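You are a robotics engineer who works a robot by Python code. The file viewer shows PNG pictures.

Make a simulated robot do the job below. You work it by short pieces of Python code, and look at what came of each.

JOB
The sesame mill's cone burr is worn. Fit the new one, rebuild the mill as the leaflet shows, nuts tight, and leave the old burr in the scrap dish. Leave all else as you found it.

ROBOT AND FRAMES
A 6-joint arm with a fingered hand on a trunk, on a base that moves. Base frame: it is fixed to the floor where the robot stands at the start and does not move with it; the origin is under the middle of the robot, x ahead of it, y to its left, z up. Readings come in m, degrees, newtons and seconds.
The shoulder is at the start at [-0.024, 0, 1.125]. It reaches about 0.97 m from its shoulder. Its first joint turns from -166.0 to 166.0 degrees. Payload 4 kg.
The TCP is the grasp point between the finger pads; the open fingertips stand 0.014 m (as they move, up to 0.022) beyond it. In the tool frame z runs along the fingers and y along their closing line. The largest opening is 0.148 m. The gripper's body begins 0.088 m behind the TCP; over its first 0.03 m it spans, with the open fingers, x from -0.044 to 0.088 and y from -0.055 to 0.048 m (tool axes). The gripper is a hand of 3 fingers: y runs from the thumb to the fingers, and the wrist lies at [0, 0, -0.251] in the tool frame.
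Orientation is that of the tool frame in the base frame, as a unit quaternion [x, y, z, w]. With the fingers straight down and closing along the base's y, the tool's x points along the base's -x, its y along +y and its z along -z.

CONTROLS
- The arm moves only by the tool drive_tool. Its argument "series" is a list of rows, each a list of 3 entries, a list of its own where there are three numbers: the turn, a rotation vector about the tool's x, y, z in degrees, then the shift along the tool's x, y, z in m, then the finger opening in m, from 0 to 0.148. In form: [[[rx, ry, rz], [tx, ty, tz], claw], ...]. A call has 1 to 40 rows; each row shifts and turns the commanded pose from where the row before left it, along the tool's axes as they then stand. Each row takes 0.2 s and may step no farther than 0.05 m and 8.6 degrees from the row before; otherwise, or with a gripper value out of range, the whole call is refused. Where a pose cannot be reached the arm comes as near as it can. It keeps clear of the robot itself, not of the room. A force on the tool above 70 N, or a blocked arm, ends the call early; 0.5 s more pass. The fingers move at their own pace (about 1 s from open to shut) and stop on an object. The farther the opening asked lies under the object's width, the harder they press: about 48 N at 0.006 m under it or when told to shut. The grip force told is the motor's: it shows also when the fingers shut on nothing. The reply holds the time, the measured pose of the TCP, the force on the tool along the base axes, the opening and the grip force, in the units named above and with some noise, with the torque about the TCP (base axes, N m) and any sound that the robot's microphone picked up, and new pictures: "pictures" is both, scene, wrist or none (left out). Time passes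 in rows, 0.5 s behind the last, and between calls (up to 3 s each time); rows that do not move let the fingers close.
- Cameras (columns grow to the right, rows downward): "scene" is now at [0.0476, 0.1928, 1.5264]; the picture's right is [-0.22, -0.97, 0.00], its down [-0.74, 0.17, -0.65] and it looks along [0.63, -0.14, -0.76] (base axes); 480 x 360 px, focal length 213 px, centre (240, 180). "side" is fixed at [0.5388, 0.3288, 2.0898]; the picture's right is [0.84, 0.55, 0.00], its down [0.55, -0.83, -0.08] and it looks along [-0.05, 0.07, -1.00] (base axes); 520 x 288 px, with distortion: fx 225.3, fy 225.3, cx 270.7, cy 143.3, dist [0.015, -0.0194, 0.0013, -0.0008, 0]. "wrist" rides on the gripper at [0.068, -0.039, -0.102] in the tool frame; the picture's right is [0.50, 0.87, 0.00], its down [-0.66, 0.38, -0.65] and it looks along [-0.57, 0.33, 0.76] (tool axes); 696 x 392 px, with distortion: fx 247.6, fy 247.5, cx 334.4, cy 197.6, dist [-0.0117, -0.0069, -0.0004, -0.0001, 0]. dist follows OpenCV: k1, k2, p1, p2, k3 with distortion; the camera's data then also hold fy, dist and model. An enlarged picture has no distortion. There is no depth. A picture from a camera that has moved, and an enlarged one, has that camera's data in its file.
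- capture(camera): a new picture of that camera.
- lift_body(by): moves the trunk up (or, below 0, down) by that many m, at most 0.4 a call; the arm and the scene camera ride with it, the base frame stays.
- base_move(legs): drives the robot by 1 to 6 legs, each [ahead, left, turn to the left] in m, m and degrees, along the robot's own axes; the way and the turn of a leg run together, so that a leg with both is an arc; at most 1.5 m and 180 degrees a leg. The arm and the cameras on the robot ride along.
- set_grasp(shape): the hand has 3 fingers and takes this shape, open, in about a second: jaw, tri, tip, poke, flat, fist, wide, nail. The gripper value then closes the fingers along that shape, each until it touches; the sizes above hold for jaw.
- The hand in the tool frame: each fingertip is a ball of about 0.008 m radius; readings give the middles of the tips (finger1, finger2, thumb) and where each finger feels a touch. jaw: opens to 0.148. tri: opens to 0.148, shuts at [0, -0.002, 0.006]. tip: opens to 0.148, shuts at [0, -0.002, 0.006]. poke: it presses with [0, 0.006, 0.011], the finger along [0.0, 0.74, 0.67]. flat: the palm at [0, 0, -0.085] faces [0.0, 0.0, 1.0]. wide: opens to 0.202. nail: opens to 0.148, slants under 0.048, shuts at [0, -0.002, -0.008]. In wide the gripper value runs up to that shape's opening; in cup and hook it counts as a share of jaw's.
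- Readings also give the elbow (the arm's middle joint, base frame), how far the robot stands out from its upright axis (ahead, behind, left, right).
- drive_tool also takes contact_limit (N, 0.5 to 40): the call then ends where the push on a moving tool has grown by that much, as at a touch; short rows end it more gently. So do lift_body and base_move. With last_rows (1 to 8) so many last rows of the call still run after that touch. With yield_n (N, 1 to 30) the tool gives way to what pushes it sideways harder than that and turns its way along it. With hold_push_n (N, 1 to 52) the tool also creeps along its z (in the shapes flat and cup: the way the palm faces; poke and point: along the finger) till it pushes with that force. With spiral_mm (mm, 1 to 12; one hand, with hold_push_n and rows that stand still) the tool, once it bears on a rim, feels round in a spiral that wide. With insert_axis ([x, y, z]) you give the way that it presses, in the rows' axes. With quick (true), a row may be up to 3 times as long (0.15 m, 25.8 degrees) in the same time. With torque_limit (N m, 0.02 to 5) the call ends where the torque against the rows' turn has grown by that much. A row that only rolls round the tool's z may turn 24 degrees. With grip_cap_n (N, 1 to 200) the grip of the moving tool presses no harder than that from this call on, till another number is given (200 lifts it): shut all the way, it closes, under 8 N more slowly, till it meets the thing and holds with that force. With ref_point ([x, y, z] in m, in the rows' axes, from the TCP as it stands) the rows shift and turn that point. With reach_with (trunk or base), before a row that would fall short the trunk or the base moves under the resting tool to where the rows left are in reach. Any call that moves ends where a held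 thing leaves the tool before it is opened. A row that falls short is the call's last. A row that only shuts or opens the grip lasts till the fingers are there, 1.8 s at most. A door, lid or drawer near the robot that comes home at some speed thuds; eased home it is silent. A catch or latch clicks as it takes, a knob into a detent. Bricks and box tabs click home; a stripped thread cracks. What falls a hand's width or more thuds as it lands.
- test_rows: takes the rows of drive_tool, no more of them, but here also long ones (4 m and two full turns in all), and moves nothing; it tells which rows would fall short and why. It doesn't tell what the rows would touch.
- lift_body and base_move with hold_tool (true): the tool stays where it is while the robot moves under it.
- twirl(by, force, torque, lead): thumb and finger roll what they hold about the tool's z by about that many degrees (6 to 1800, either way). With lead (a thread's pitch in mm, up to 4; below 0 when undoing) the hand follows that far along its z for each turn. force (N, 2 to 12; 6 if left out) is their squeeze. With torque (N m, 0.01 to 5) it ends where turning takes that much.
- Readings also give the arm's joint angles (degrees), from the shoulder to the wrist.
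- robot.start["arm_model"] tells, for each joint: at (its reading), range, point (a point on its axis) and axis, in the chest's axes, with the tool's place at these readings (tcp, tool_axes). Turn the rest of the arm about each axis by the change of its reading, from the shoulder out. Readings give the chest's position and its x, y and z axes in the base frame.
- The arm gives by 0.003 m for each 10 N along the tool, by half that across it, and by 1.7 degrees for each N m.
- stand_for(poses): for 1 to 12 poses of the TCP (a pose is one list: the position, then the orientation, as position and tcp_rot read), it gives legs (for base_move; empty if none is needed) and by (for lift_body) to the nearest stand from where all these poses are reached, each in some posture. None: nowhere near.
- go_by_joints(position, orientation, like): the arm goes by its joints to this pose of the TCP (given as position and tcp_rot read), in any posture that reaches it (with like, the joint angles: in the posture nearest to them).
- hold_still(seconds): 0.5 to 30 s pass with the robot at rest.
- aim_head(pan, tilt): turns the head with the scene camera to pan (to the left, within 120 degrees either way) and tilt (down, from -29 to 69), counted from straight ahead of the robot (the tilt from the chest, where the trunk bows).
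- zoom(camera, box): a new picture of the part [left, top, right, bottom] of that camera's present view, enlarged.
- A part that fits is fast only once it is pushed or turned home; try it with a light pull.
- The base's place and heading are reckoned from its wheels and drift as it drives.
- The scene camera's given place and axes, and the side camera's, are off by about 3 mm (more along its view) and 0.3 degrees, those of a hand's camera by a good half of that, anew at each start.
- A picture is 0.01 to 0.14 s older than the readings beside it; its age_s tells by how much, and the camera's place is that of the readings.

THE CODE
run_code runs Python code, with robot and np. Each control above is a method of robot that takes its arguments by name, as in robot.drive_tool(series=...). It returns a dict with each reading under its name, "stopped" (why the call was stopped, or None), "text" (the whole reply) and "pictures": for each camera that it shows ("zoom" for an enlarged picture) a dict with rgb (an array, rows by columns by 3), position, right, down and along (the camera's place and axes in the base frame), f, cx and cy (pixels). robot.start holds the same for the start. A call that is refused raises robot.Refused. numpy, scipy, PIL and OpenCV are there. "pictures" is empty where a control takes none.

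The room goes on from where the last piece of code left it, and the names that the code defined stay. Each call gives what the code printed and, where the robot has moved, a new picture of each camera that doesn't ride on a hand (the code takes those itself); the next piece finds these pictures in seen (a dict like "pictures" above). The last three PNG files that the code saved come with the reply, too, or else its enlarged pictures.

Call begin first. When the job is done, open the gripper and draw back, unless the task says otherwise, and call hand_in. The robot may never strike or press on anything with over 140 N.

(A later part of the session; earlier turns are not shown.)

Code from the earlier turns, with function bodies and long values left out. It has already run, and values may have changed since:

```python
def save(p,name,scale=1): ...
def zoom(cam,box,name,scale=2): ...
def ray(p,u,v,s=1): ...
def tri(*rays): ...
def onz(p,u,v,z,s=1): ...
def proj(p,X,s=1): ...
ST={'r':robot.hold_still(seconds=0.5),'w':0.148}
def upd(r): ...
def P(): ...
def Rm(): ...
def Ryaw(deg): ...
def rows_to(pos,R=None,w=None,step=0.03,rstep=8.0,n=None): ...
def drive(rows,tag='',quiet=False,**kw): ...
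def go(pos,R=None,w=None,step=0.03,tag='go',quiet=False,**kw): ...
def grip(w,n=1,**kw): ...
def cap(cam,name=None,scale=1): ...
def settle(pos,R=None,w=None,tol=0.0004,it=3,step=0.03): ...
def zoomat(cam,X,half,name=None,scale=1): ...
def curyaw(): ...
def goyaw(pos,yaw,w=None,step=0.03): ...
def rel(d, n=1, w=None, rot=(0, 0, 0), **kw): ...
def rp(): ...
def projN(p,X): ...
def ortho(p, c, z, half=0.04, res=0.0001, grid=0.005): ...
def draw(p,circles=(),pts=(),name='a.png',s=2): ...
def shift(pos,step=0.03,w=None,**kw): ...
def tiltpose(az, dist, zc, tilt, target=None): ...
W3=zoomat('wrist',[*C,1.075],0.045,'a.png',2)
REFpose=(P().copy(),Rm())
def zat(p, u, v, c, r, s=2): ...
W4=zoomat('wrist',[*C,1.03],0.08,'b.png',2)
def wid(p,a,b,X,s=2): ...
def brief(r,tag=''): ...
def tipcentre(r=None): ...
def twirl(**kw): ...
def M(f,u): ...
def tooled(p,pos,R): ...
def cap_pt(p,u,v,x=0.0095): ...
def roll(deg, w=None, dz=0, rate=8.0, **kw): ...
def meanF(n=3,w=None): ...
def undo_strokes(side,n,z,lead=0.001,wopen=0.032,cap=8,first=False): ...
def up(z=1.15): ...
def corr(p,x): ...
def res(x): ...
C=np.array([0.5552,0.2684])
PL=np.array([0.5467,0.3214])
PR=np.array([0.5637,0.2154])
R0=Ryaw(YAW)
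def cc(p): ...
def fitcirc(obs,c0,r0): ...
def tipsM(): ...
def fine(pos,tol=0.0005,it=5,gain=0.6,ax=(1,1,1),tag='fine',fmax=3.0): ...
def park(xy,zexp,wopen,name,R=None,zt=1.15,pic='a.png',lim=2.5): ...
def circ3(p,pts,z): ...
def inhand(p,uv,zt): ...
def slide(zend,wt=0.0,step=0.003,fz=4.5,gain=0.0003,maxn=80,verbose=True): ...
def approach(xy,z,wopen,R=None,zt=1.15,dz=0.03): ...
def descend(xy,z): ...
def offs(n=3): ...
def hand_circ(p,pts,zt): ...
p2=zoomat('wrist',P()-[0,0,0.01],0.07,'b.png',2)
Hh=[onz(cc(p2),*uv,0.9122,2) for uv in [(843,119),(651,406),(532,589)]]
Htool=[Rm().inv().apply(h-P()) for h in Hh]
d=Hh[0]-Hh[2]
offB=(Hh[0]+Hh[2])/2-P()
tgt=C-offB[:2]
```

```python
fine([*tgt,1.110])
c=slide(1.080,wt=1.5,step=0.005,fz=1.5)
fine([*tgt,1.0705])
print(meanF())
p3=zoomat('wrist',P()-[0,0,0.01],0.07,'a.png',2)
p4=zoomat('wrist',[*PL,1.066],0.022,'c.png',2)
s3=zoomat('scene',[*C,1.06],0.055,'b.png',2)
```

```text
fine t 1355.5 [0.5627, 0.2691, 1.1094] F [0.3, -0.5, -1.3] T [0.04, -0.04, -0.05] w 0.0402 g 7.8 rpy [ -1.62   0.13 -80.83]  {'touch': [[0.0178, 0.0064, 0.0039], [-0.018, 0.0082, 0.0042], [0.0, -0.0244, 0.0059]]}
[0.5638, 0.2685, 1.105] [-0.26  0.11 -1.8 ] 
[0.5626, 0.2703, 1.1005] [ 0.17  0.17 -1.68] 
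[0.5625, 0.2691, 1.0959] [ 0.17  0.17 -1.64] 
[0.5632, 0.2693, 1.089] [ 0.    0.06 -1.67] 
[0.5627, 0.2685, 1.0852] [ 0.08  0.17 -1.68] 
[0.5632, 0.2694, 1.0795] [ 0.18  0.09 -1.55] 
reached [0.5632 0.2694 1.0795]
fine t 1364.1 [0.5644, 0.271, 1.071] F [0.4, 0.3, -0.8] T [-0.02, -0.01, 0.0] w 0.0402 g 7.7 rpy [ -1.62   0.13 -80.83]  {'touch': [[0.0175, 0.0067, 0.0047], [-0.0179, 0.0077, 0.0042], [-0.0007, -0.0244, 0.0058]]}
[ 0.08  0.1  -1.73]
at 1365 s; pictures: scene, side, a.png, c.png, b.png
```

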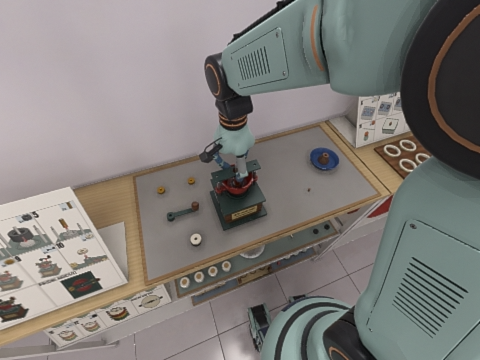

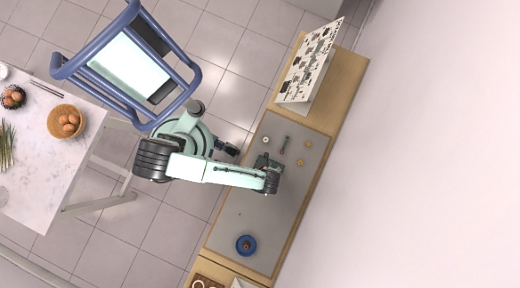

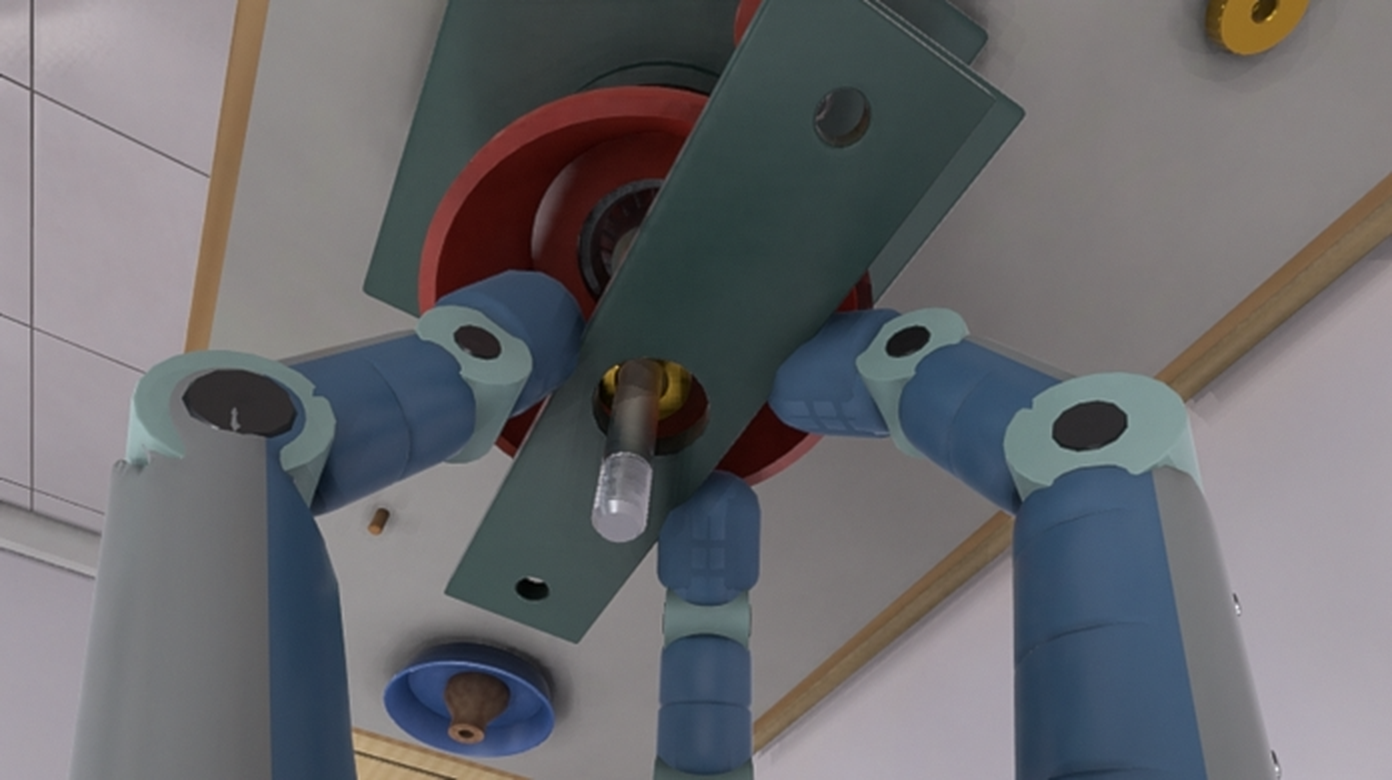

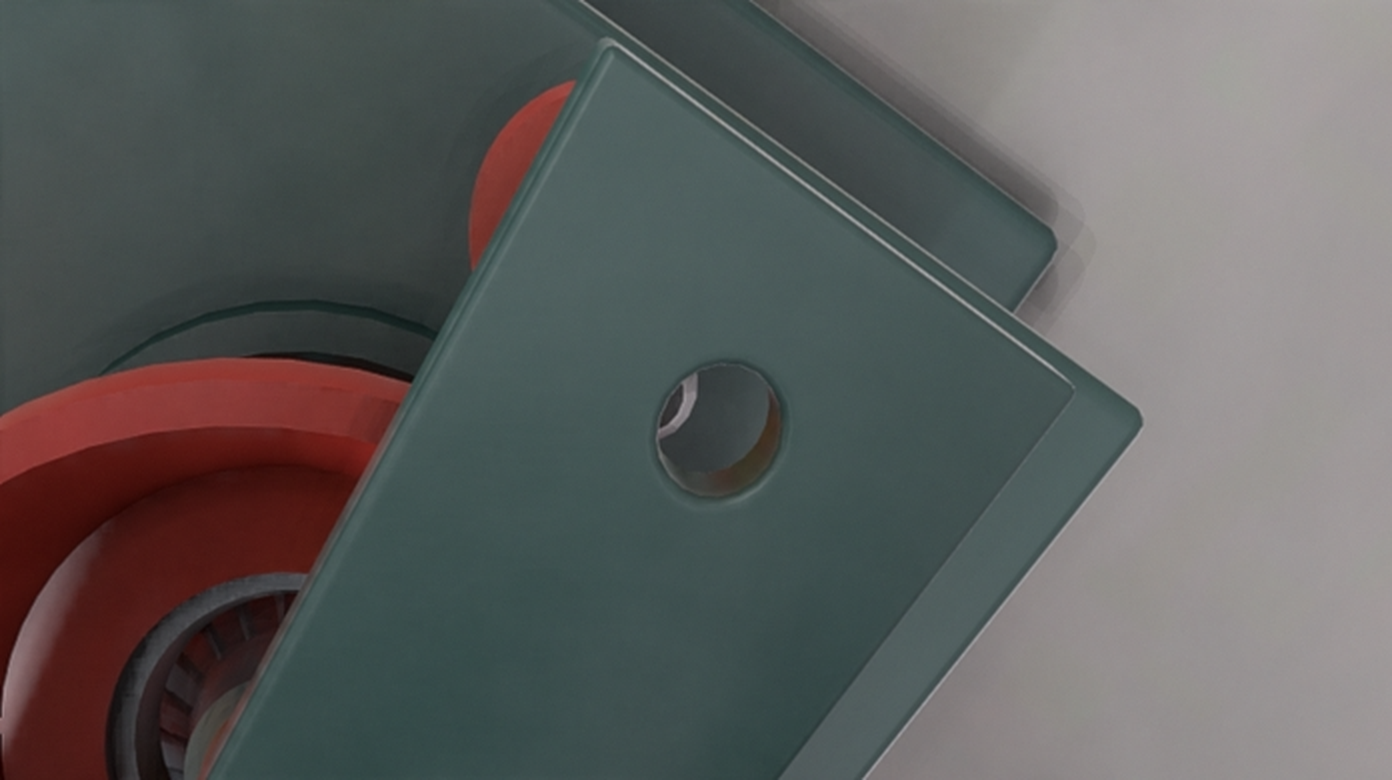

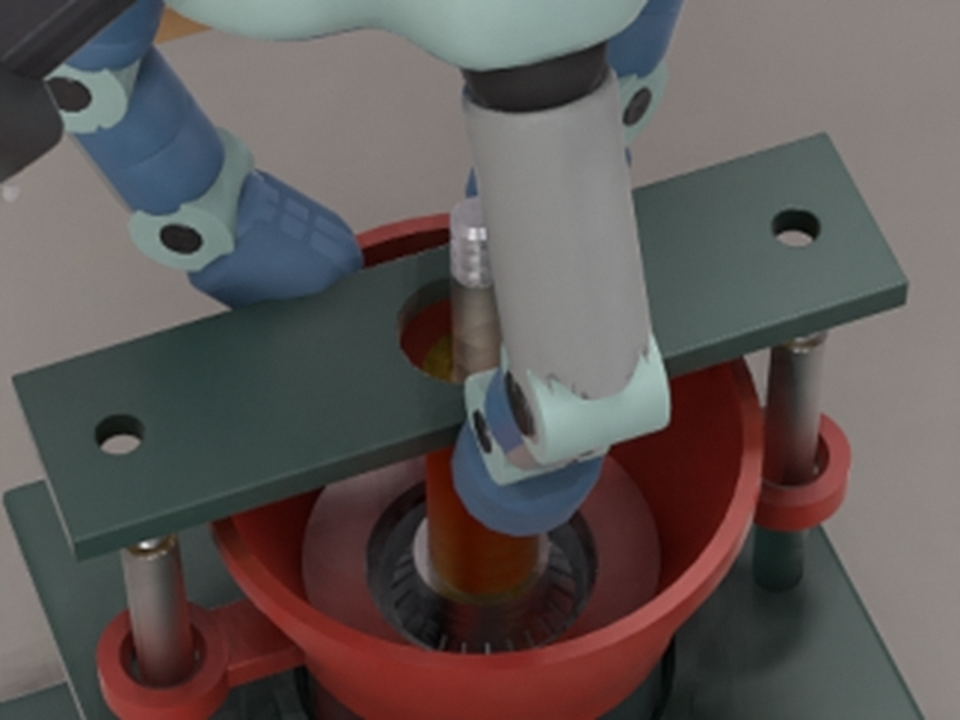

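```python
zt=P()[2]+0.0004
sp=onz(cc(p3),620,521,1.0992,2); hc=onz(cc(p3),651,406,zt,2); hl=onz(cc(p3),842,117,zt,2); hr=onz(cc(p3),533,589,zt,2)
pl=onz(cc(p4),650,390,1.061,2); hl2=onz(cc(p4),720,428,zt,2)
print('sp',sp,'hc',hc,'hl',hl,hl2,'hr',hr,'pl',pl)
print('spindle-hole',sp-hc,'post-hole',pl-hl2)
# scene: holes & posts
for nm,uv,z in [('hl',(120,433),zt),('hr',(796,227),zt),('tip',(470,214),1.0992)]: print(nm,onz(s3,*uv,z,2))
print('proj posts',proj(s3,[*PL,1.047]),proj(s3,[*PR,1.047]))
for nm,uv,z in [('shL',(150,537),1.047),('shR',(803,333),1.047)]: print(nm,onz(s3,*uv,z,2))
print(ST['r']['robot x, y, heading'])
```

```text
sp [0.5539 0.2694 1.0992] hc [0.5556 0.2711 1.0714] hl [0.5476 0.3229 1.0714] [0.5477 0.3229 1.0714] hr [0.5643 0.2183 1.0714] pl [0.5458 0.3208 1.061 ]
spindle-hole [-0.0017 -0.0017  0.0278] post-hole [-0.0019 -0.0022 -0.0104]
hl [0.545  0.3242 1.0714]
hr [0.5621 0.2179 1.0714]
tip [0.5525 0.2701 1.0992]
proj posts [ 75.4559 257.5766] [399.7105 157.0579]
shL [0.5428 0.3222 1.047 ]
shR [0.56   0.2158 1.047 ]
[0.1737, 0.1388, 0.2]
at 1365 s; pictures: none, as the robot has not moved
```

```python
tgt=np.array([0.5625,0.2690])
fine([*tgt,1.0685],tol=0.0004,it=6,fmax=1.5)
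print(meanF())
p3=zoomat('wrist',P()-[0,0,0.01],0.07,'a.png',2)
p4=zoomat('wrist',[*PL,1.066],0.022,'c.png',2)
s3=zoomat('scene',[*C,1.06],0.055,'b.png',2)
```

```text
fine: force [ 0.1  0.5 -2. ]
fine t 1366.5 [0.5633, 0.2693, 1.0672] F [0.1, 0.5, -2.0] T [0.04, -0.02, 0.0] w 0.0402 g 7.9 rpy [ -1.62   0.13 -80.83]  {'touch': [[0.0166, 0.0079, 0.004], [-0.0165, 0.0071, 0.0043], [-0.0007, -0.0238, 0.006]]}
[-0.17 -0.07 -1.77]
at 1367 s; pictures: scene, side, a.png, c.png, b.png
```

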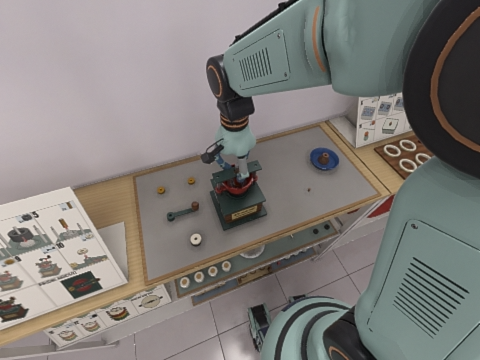

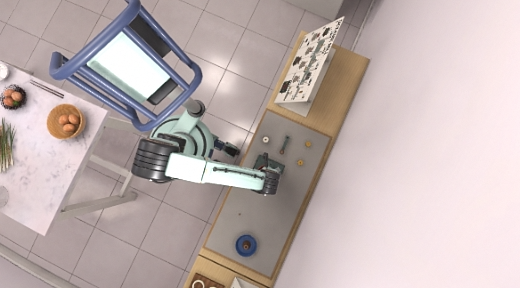

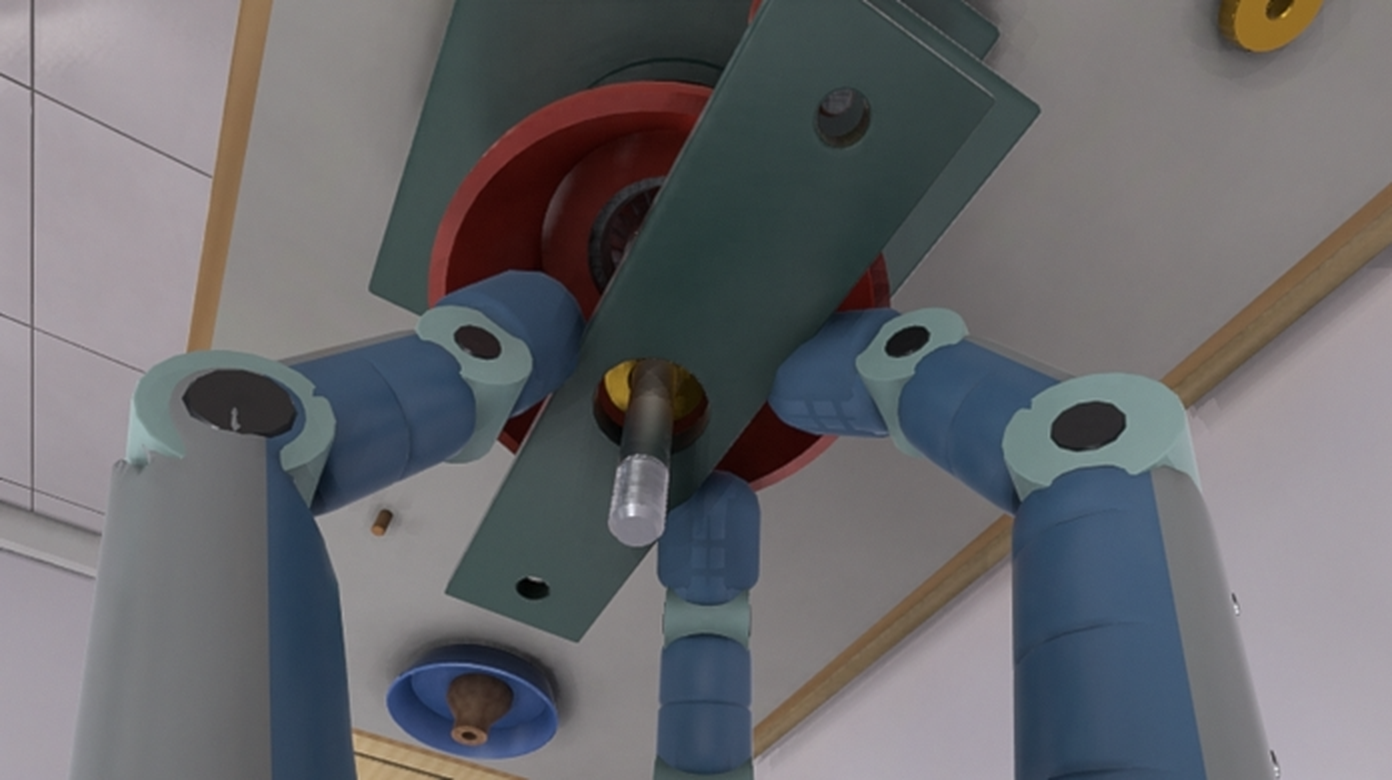

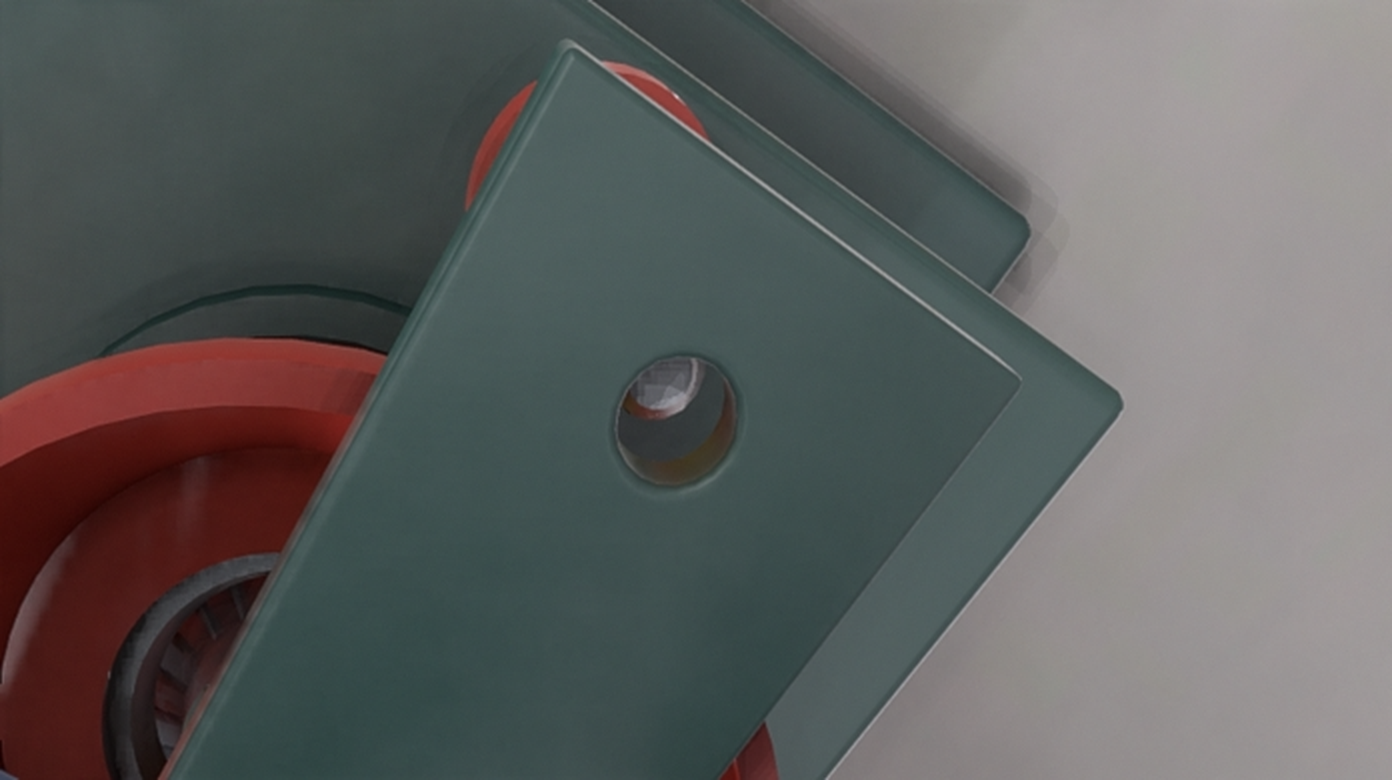

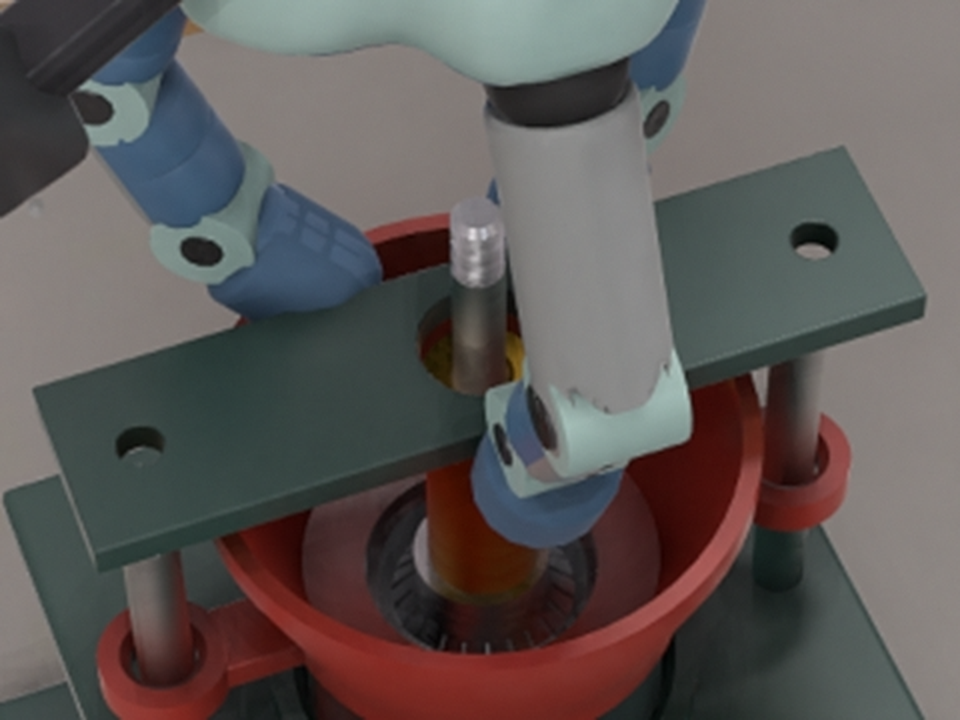

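```python
c=slide(1.0635,wt=1.65,step=0.001,fz=0.9)
print(ST['r']['fingertips'])
p3=zoomat('wrist',P()-[0,0,0.01],0.07,'a.png',2)
p4=zoomat('wrist',[*PL,1.063],0.022,'c.png',2)
s3=zoomat('scene',[*C,1.06],0.055,'b.png',2)
```

```text
[0.5634, 0.2694, 1.0668] [-0.1   0.2  -1.93] 
[0.5619, 0.2679, 1.066] [-0.05 -0.04 -1.25] 
[0.5625, 0.2696, 1.0646] [-0.14  0.21 -2.  ] 
[0.5626, 0.2676, 1.0651] [-0.03  0.12 -1.8 ] 
[0.5636, 0.2681, 1.0628] [-0.56  0.21 -1.44] 
reached [0.5636 0.2681 1.0628]
[[0.0175, 0.0133, 0.0039], [-0.0179, 0.0139, 0.0034], [-0.0001, -0.0301, 0.0061]]
at 1372 s; pictures: scene, side, a.png, c.png, b.png
```

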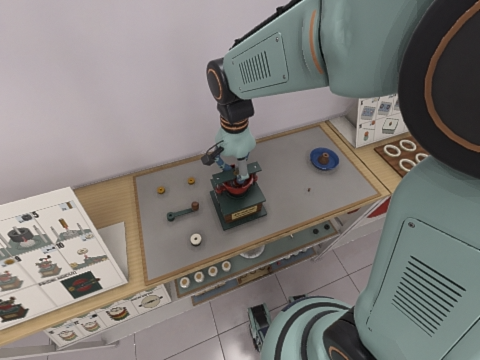

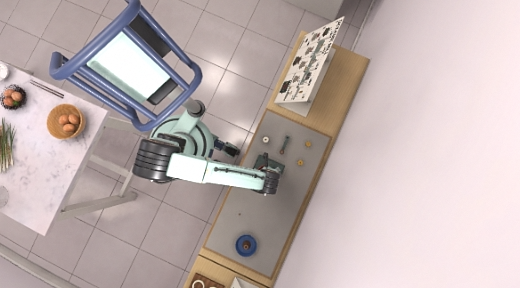

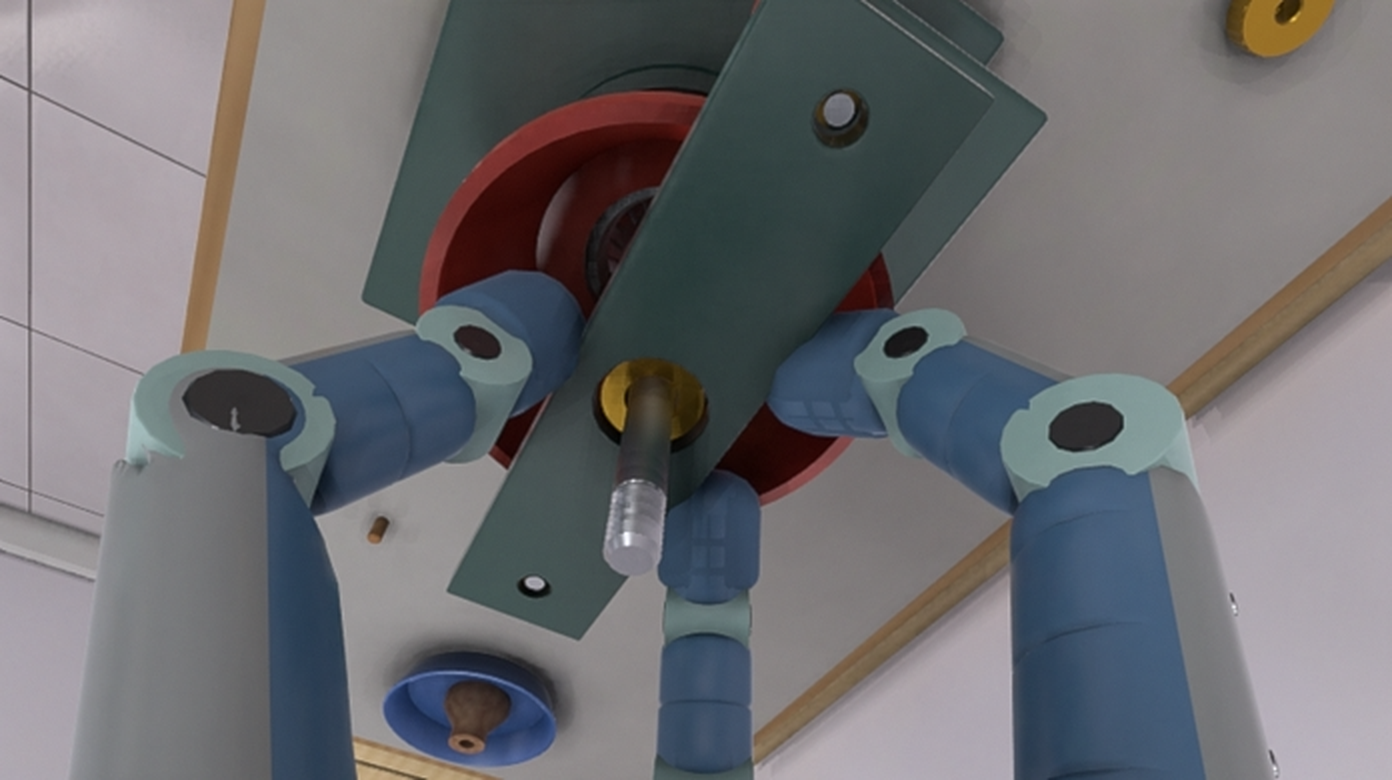

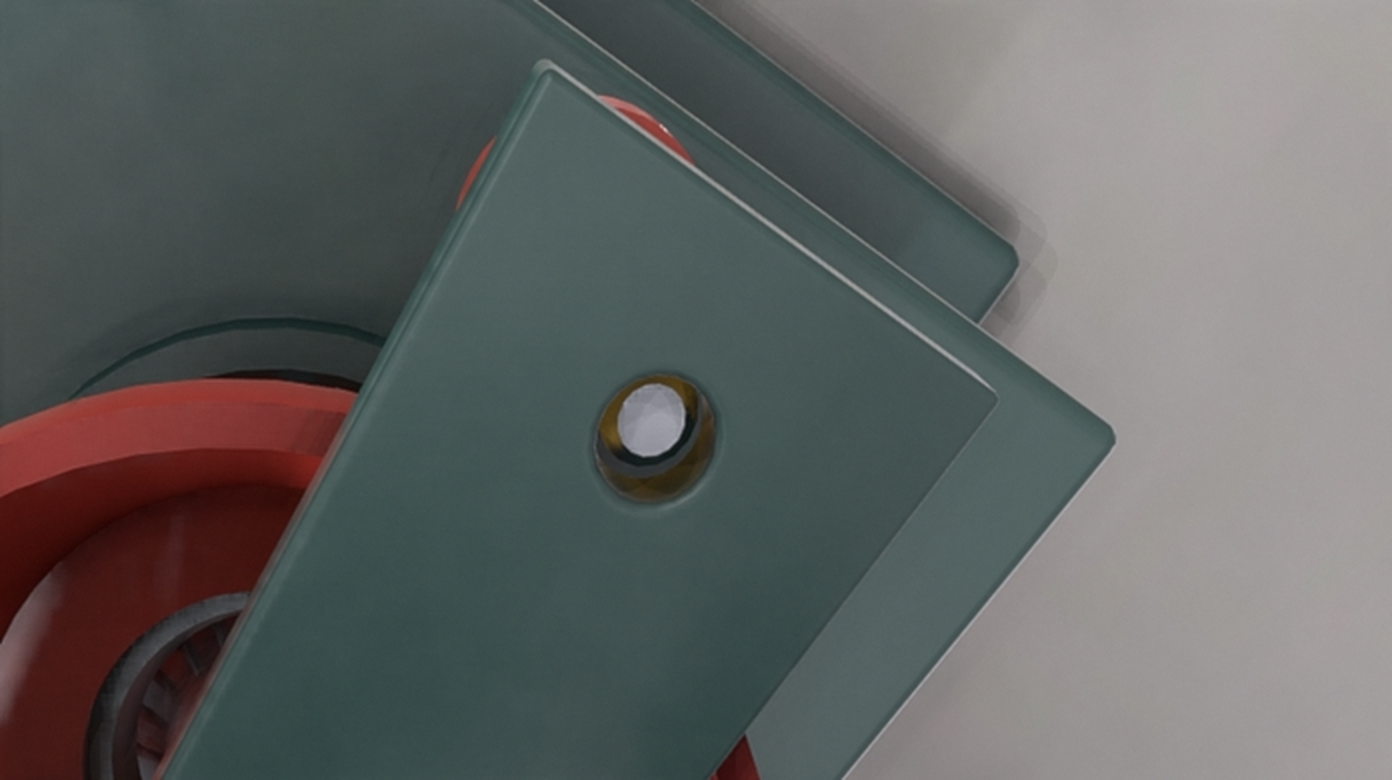

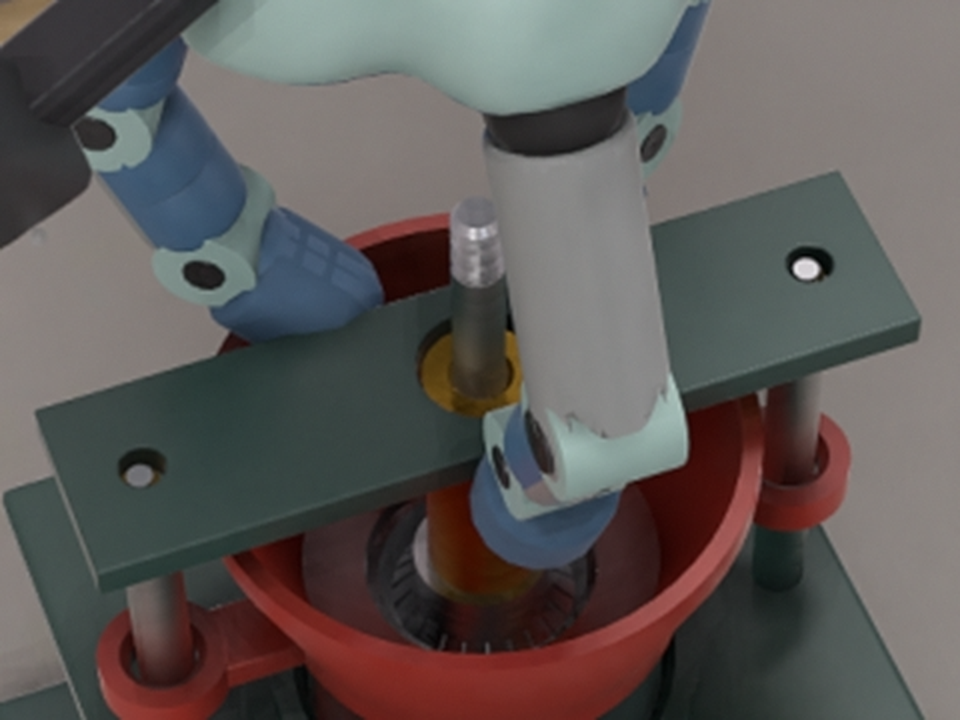

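```python
c=slide(1.0505,wt=1.65,step=0.0015,fz=1.6)
print(ST['r']['fingertips'])
p3=zoomat('wrist',P()-[0,0,0.01],0.07,'a.png',2)
s3=zoomat('scene',[*C,1.06],0.055,'b.png',2)
```

```text
[0.5623, 0.2688, 1.0612] [-0.32  0.04 -1.39] 
[0.5629, 0.2689, 1.0613] [-0.01  0.17 -1.74] 
[0.563, 0.2692, 1.0586] [ 0.12 -0.29 -1.41] 
[0.5625, 0.2699, 1.0583] [ 0.17 -0.13 -1.28] 
[0.5635, 0.2687, 1.0561] [-0.34 -0.19 -1.61] 
[0.5632, 0.2682, 1.0545] [-0.83  0.09 -1.79] 
[0.5622, 0.2687, 1.0539] [-0.23  0.11 -1.46] 
[0.5622, 0.27, 1.0532] [-0.02  0.01  0.97] 
contact [0.5622 0.27   1.0532] [-0.02  0.01  0.97]
[[0.0161, 0.0131, 0.0039], [-0.0169, 0.013, 0.0041], [-0.0001, -0.0301, 0.0061]]
at 1380 s; pictures: scene, side, a.png, b.png
```

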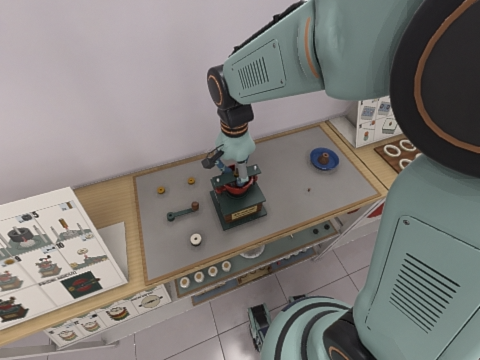

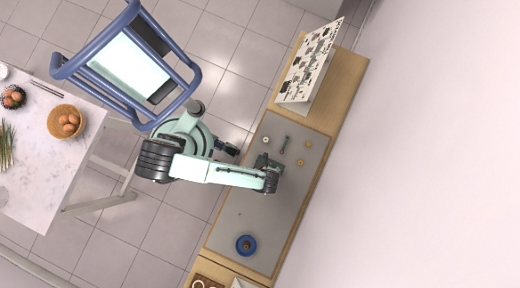

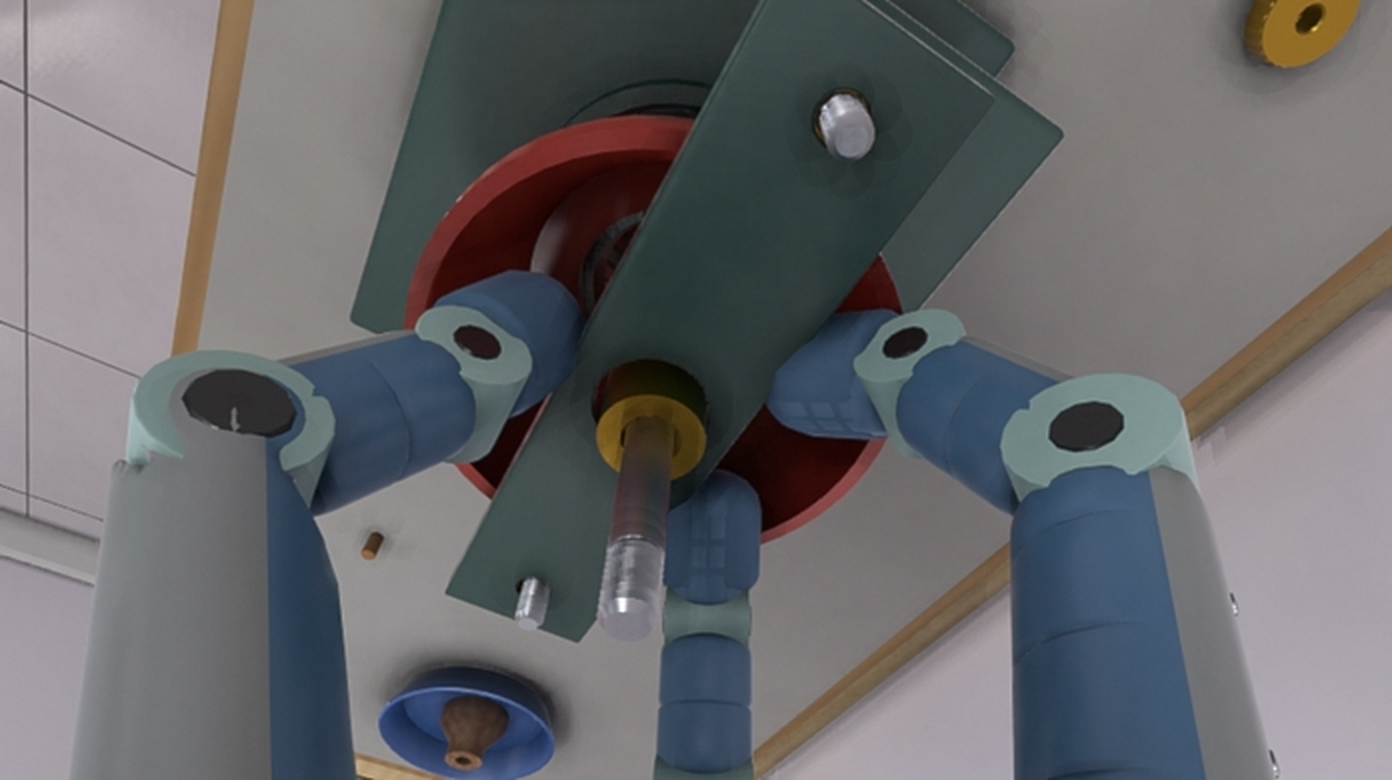

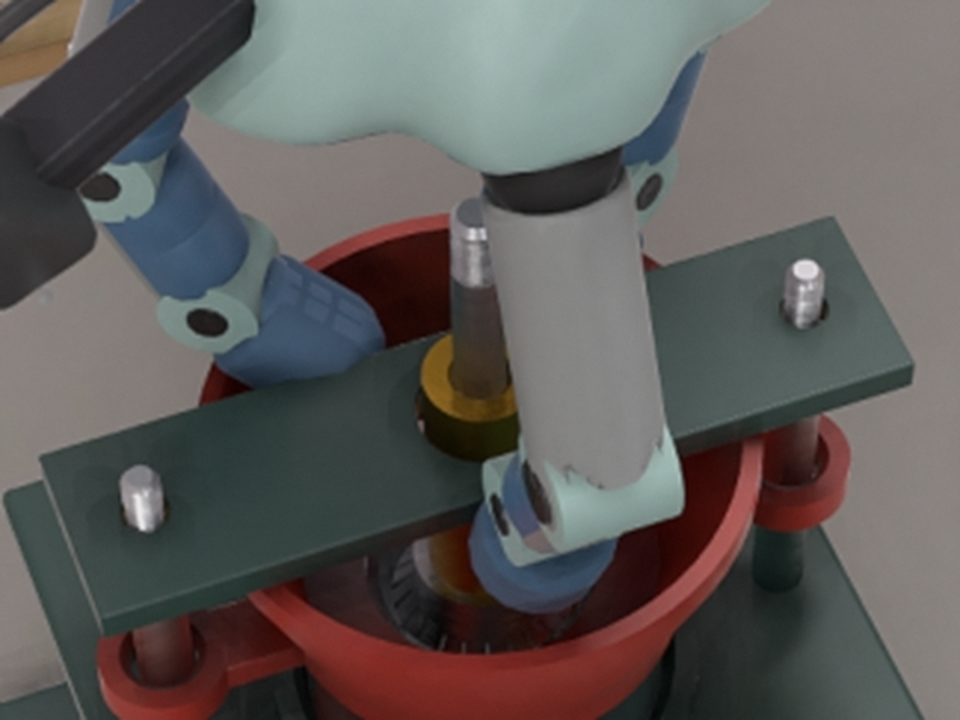

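```python
grip(0.046,3)
print(ST['r']['fingertips'])
r=rel([0,0,0.004],2,contact_limit=3)
print(meanF(),ST['r'].get('touch'))
grip(0.050,2)
r=rel([0,0,0.008],3,contact_limit=3)
print(meanF(),ST['r'].get('touch'))
grip(0.056,1)
p3=zoomat('wrist',P()-[0,0,0.01],0.07,'a.png',2)
s3=zoomat('scene',[*C,1.06],0.055,'b.png',2)
```

```text
grip t 1381.7 [0.5621, 0.2701, 1.0529] F [-0.2, 1.1, -0.4] T [0.0, -0.02, 0.02] w 0.0444 g 0.1 rpy [ -1.62   0.13 -80.83]  {'mean force': [0.3, 0.17, 0.26], 'touch': [None, [-0.0234, 0.013, 0.0048], [-0.0001, -0.0243, 0.0058]]}
[[0.0194, 0.0157, 0.0042], [-0.0187, 0.0155, 0.0033], [-0.001, -0.0325, 0.0061]]
 t 1382.6 [0.5626, 0.2696, 1.0558] F [-0.1, 0.1, -0.2] T [-0.01, -0.02, 0.03] w 0.0434 g 0.1 rpy [ -1.62   0.13 -80.83]  {'touch': [None, [-0.0211, 0.0081, 0.005], [-0.0001, -0.0234, 0.0059]]}
[-0.09 -0.07 -0.19] [[0.0193, 0.0078, 0.0038], [-0.0199, 0.0084, 0.0034], [-0.0001, -0.024, 0.0057]]
grip t 1384.5 [0.5623, 0.2696, 1.0563] F [-0.5, 0.2, 2.1] T [0.05, -0.04, 0.01] w 0.0485 g 0.1 rpy [ -1.69   0.22 -80.83]  {'mean force': [-0.18, 0.07, 0.09], 'touch': [[0.0267, 0.0228, 0.0099], [-0.0266, 0.0217, 0.0087], None]}
 t 1385.5 [0.5616, 0.2688, 1.0642] F [0.0, -0.5, 0.2] T [0.01, -0.02, 0.06] w 0.0504 g 0.1 rpy [ -1.62   0.13 -80.83]  
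[ 0.09 -0.22  0.35] None
grip t 1386.7 [0.5616, 0.2688, 1.064] F [-0.3, 0.6, 0.7] T [-0.04, -0.01, -0.01] w 0.0549 g 0.0 rpy [ -1.62   0.13 -80.83]  {'mean force': [-0.19, -0.01, -0.02]}
at 1387 s; pictures: scene, side, a.png, b.png
```

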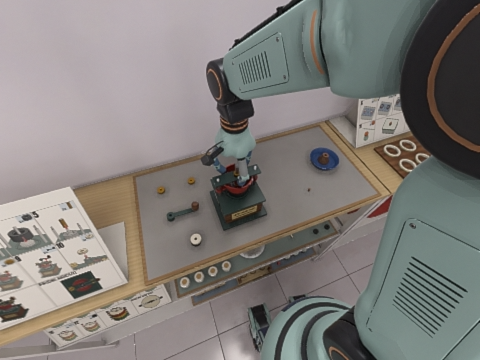

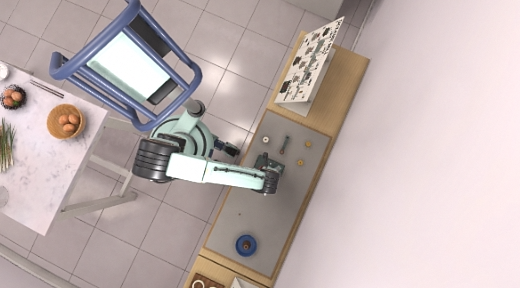

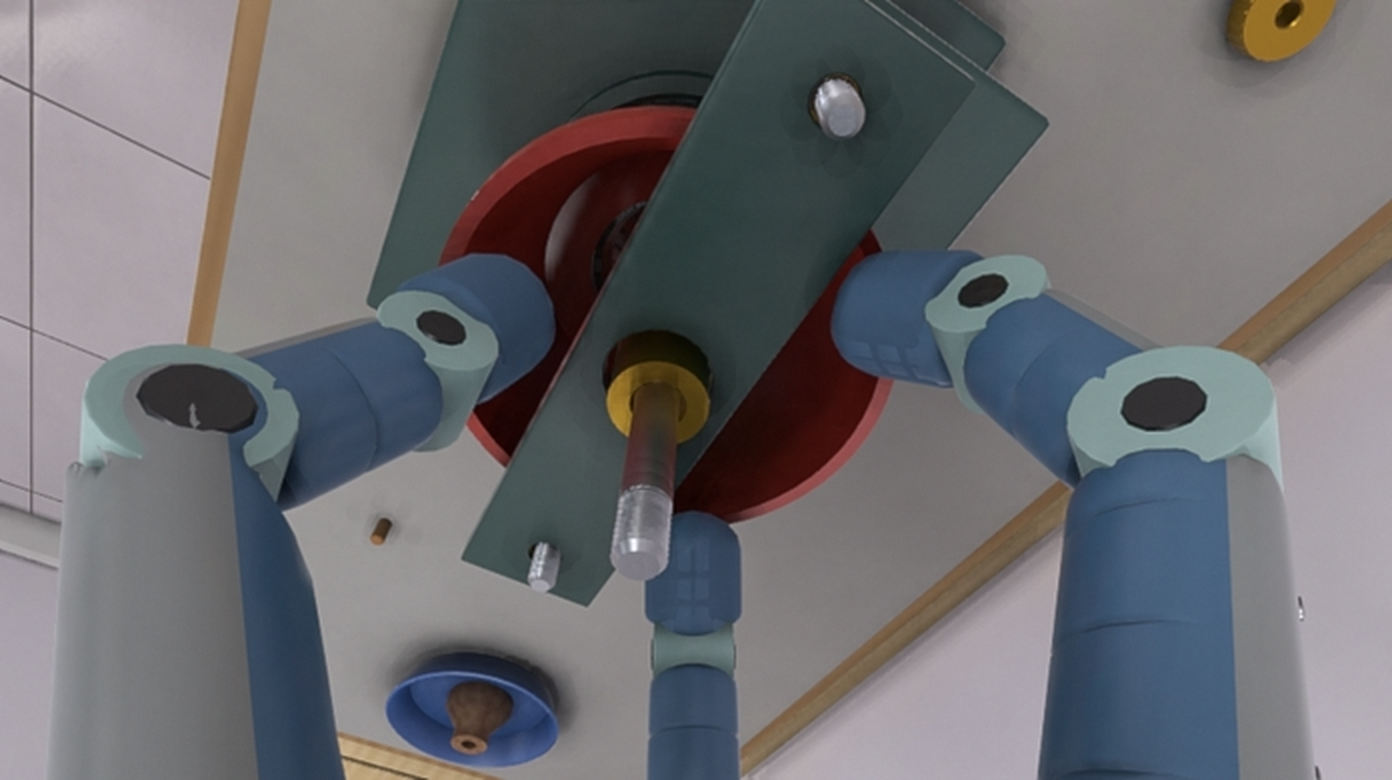

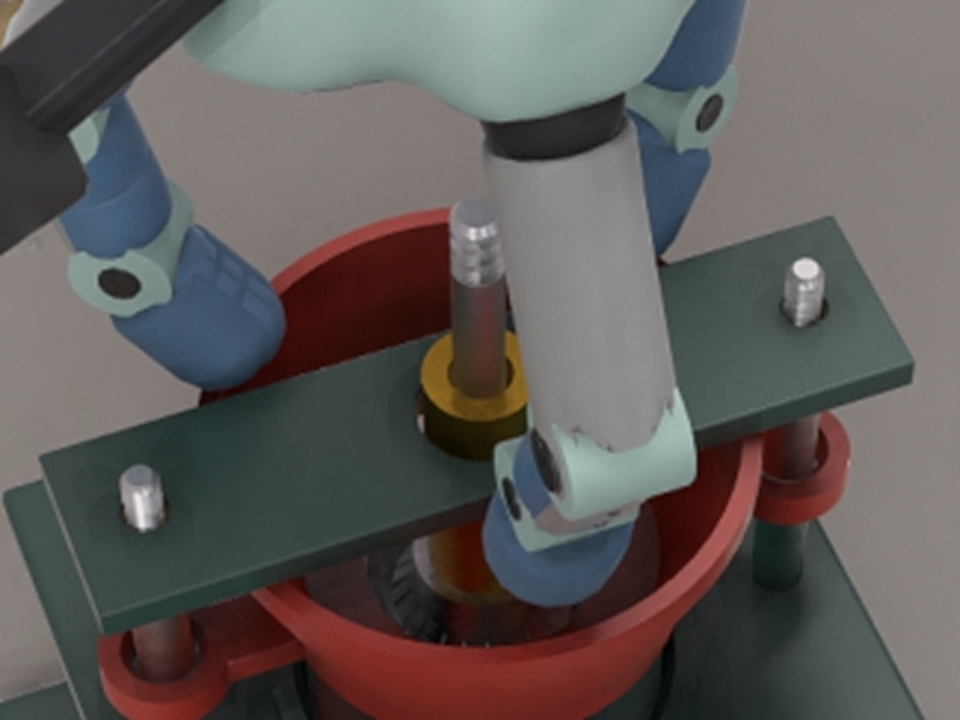

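```python
rel([0,0,0.03],4,contact_limit=3)
shift([*P()[:2],1.15],quiet=True)
print(REFpose)
go([0.48,0.40,1.15],R0,0.056)
print({k:(v if k!='rgb' else v.shape) for k,v in W3.items()})
print({k:(v if k!='rgb' else v.shape) for k,v in W4.items()})
save(W3,'a.png',2); save(W4,'b.png',2)
```

```text
t 1388.3 [0.5624, 0.2685, 1.0938] F [0.9, 0.1, -0.3] T [-0.01, -0.03, -0.02] w 0.0552 g 0.1 rpy [ -1.62   0.13 -80.83]  
(array([0.4406, 0.327 , 1.0925]), Rotation.from_matrix(array([[-0.2033,  0.933 ,  0.297 ],
                            [ 0.9091,  0.2925, -0.2966],
                            [-0.3636,  0.2097, -0.9077]])))
go t 1390.8 [0.4785, 0.4007, 1.1528] F [0.0, -0.2, 0.6] T [-0.01, 0.03, 0.02] w 0.0553 g 0.2 rpy [  0.4   -0.11 -80.92]  
{'position': array([0.361 , 0.4082, 1.1529]), 'right': array([ 0.7069,  0.7073, -0.0011]), 'down': array([ 0.2919, -0.2903,  0.9114]), 'along': array([ 0.6442, -0.6446, -0.4116]), 'f': 1066.3, 'cx': 180.8, 'cy': 80.1, 'age_s': 0.025, 'rgb': (390, 696, 3)}
{'position': array([0.361 , 0.4082, 1.1529]), 'right': array([ 0.7069,  0.7073, -0.0011]), 'down': array([ 0.2919, -0.2903,  0.9114]), 'along': array([ 0.6442, -0.6446, -0.4116]), 'f': 645.7, 'cx': 252.0, 'cy': 230.3, 'age_s': 0.025, 'rgb': (390, 696, 3)}
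at 1391 s; pictures: scene, side, a.png, b.png
```

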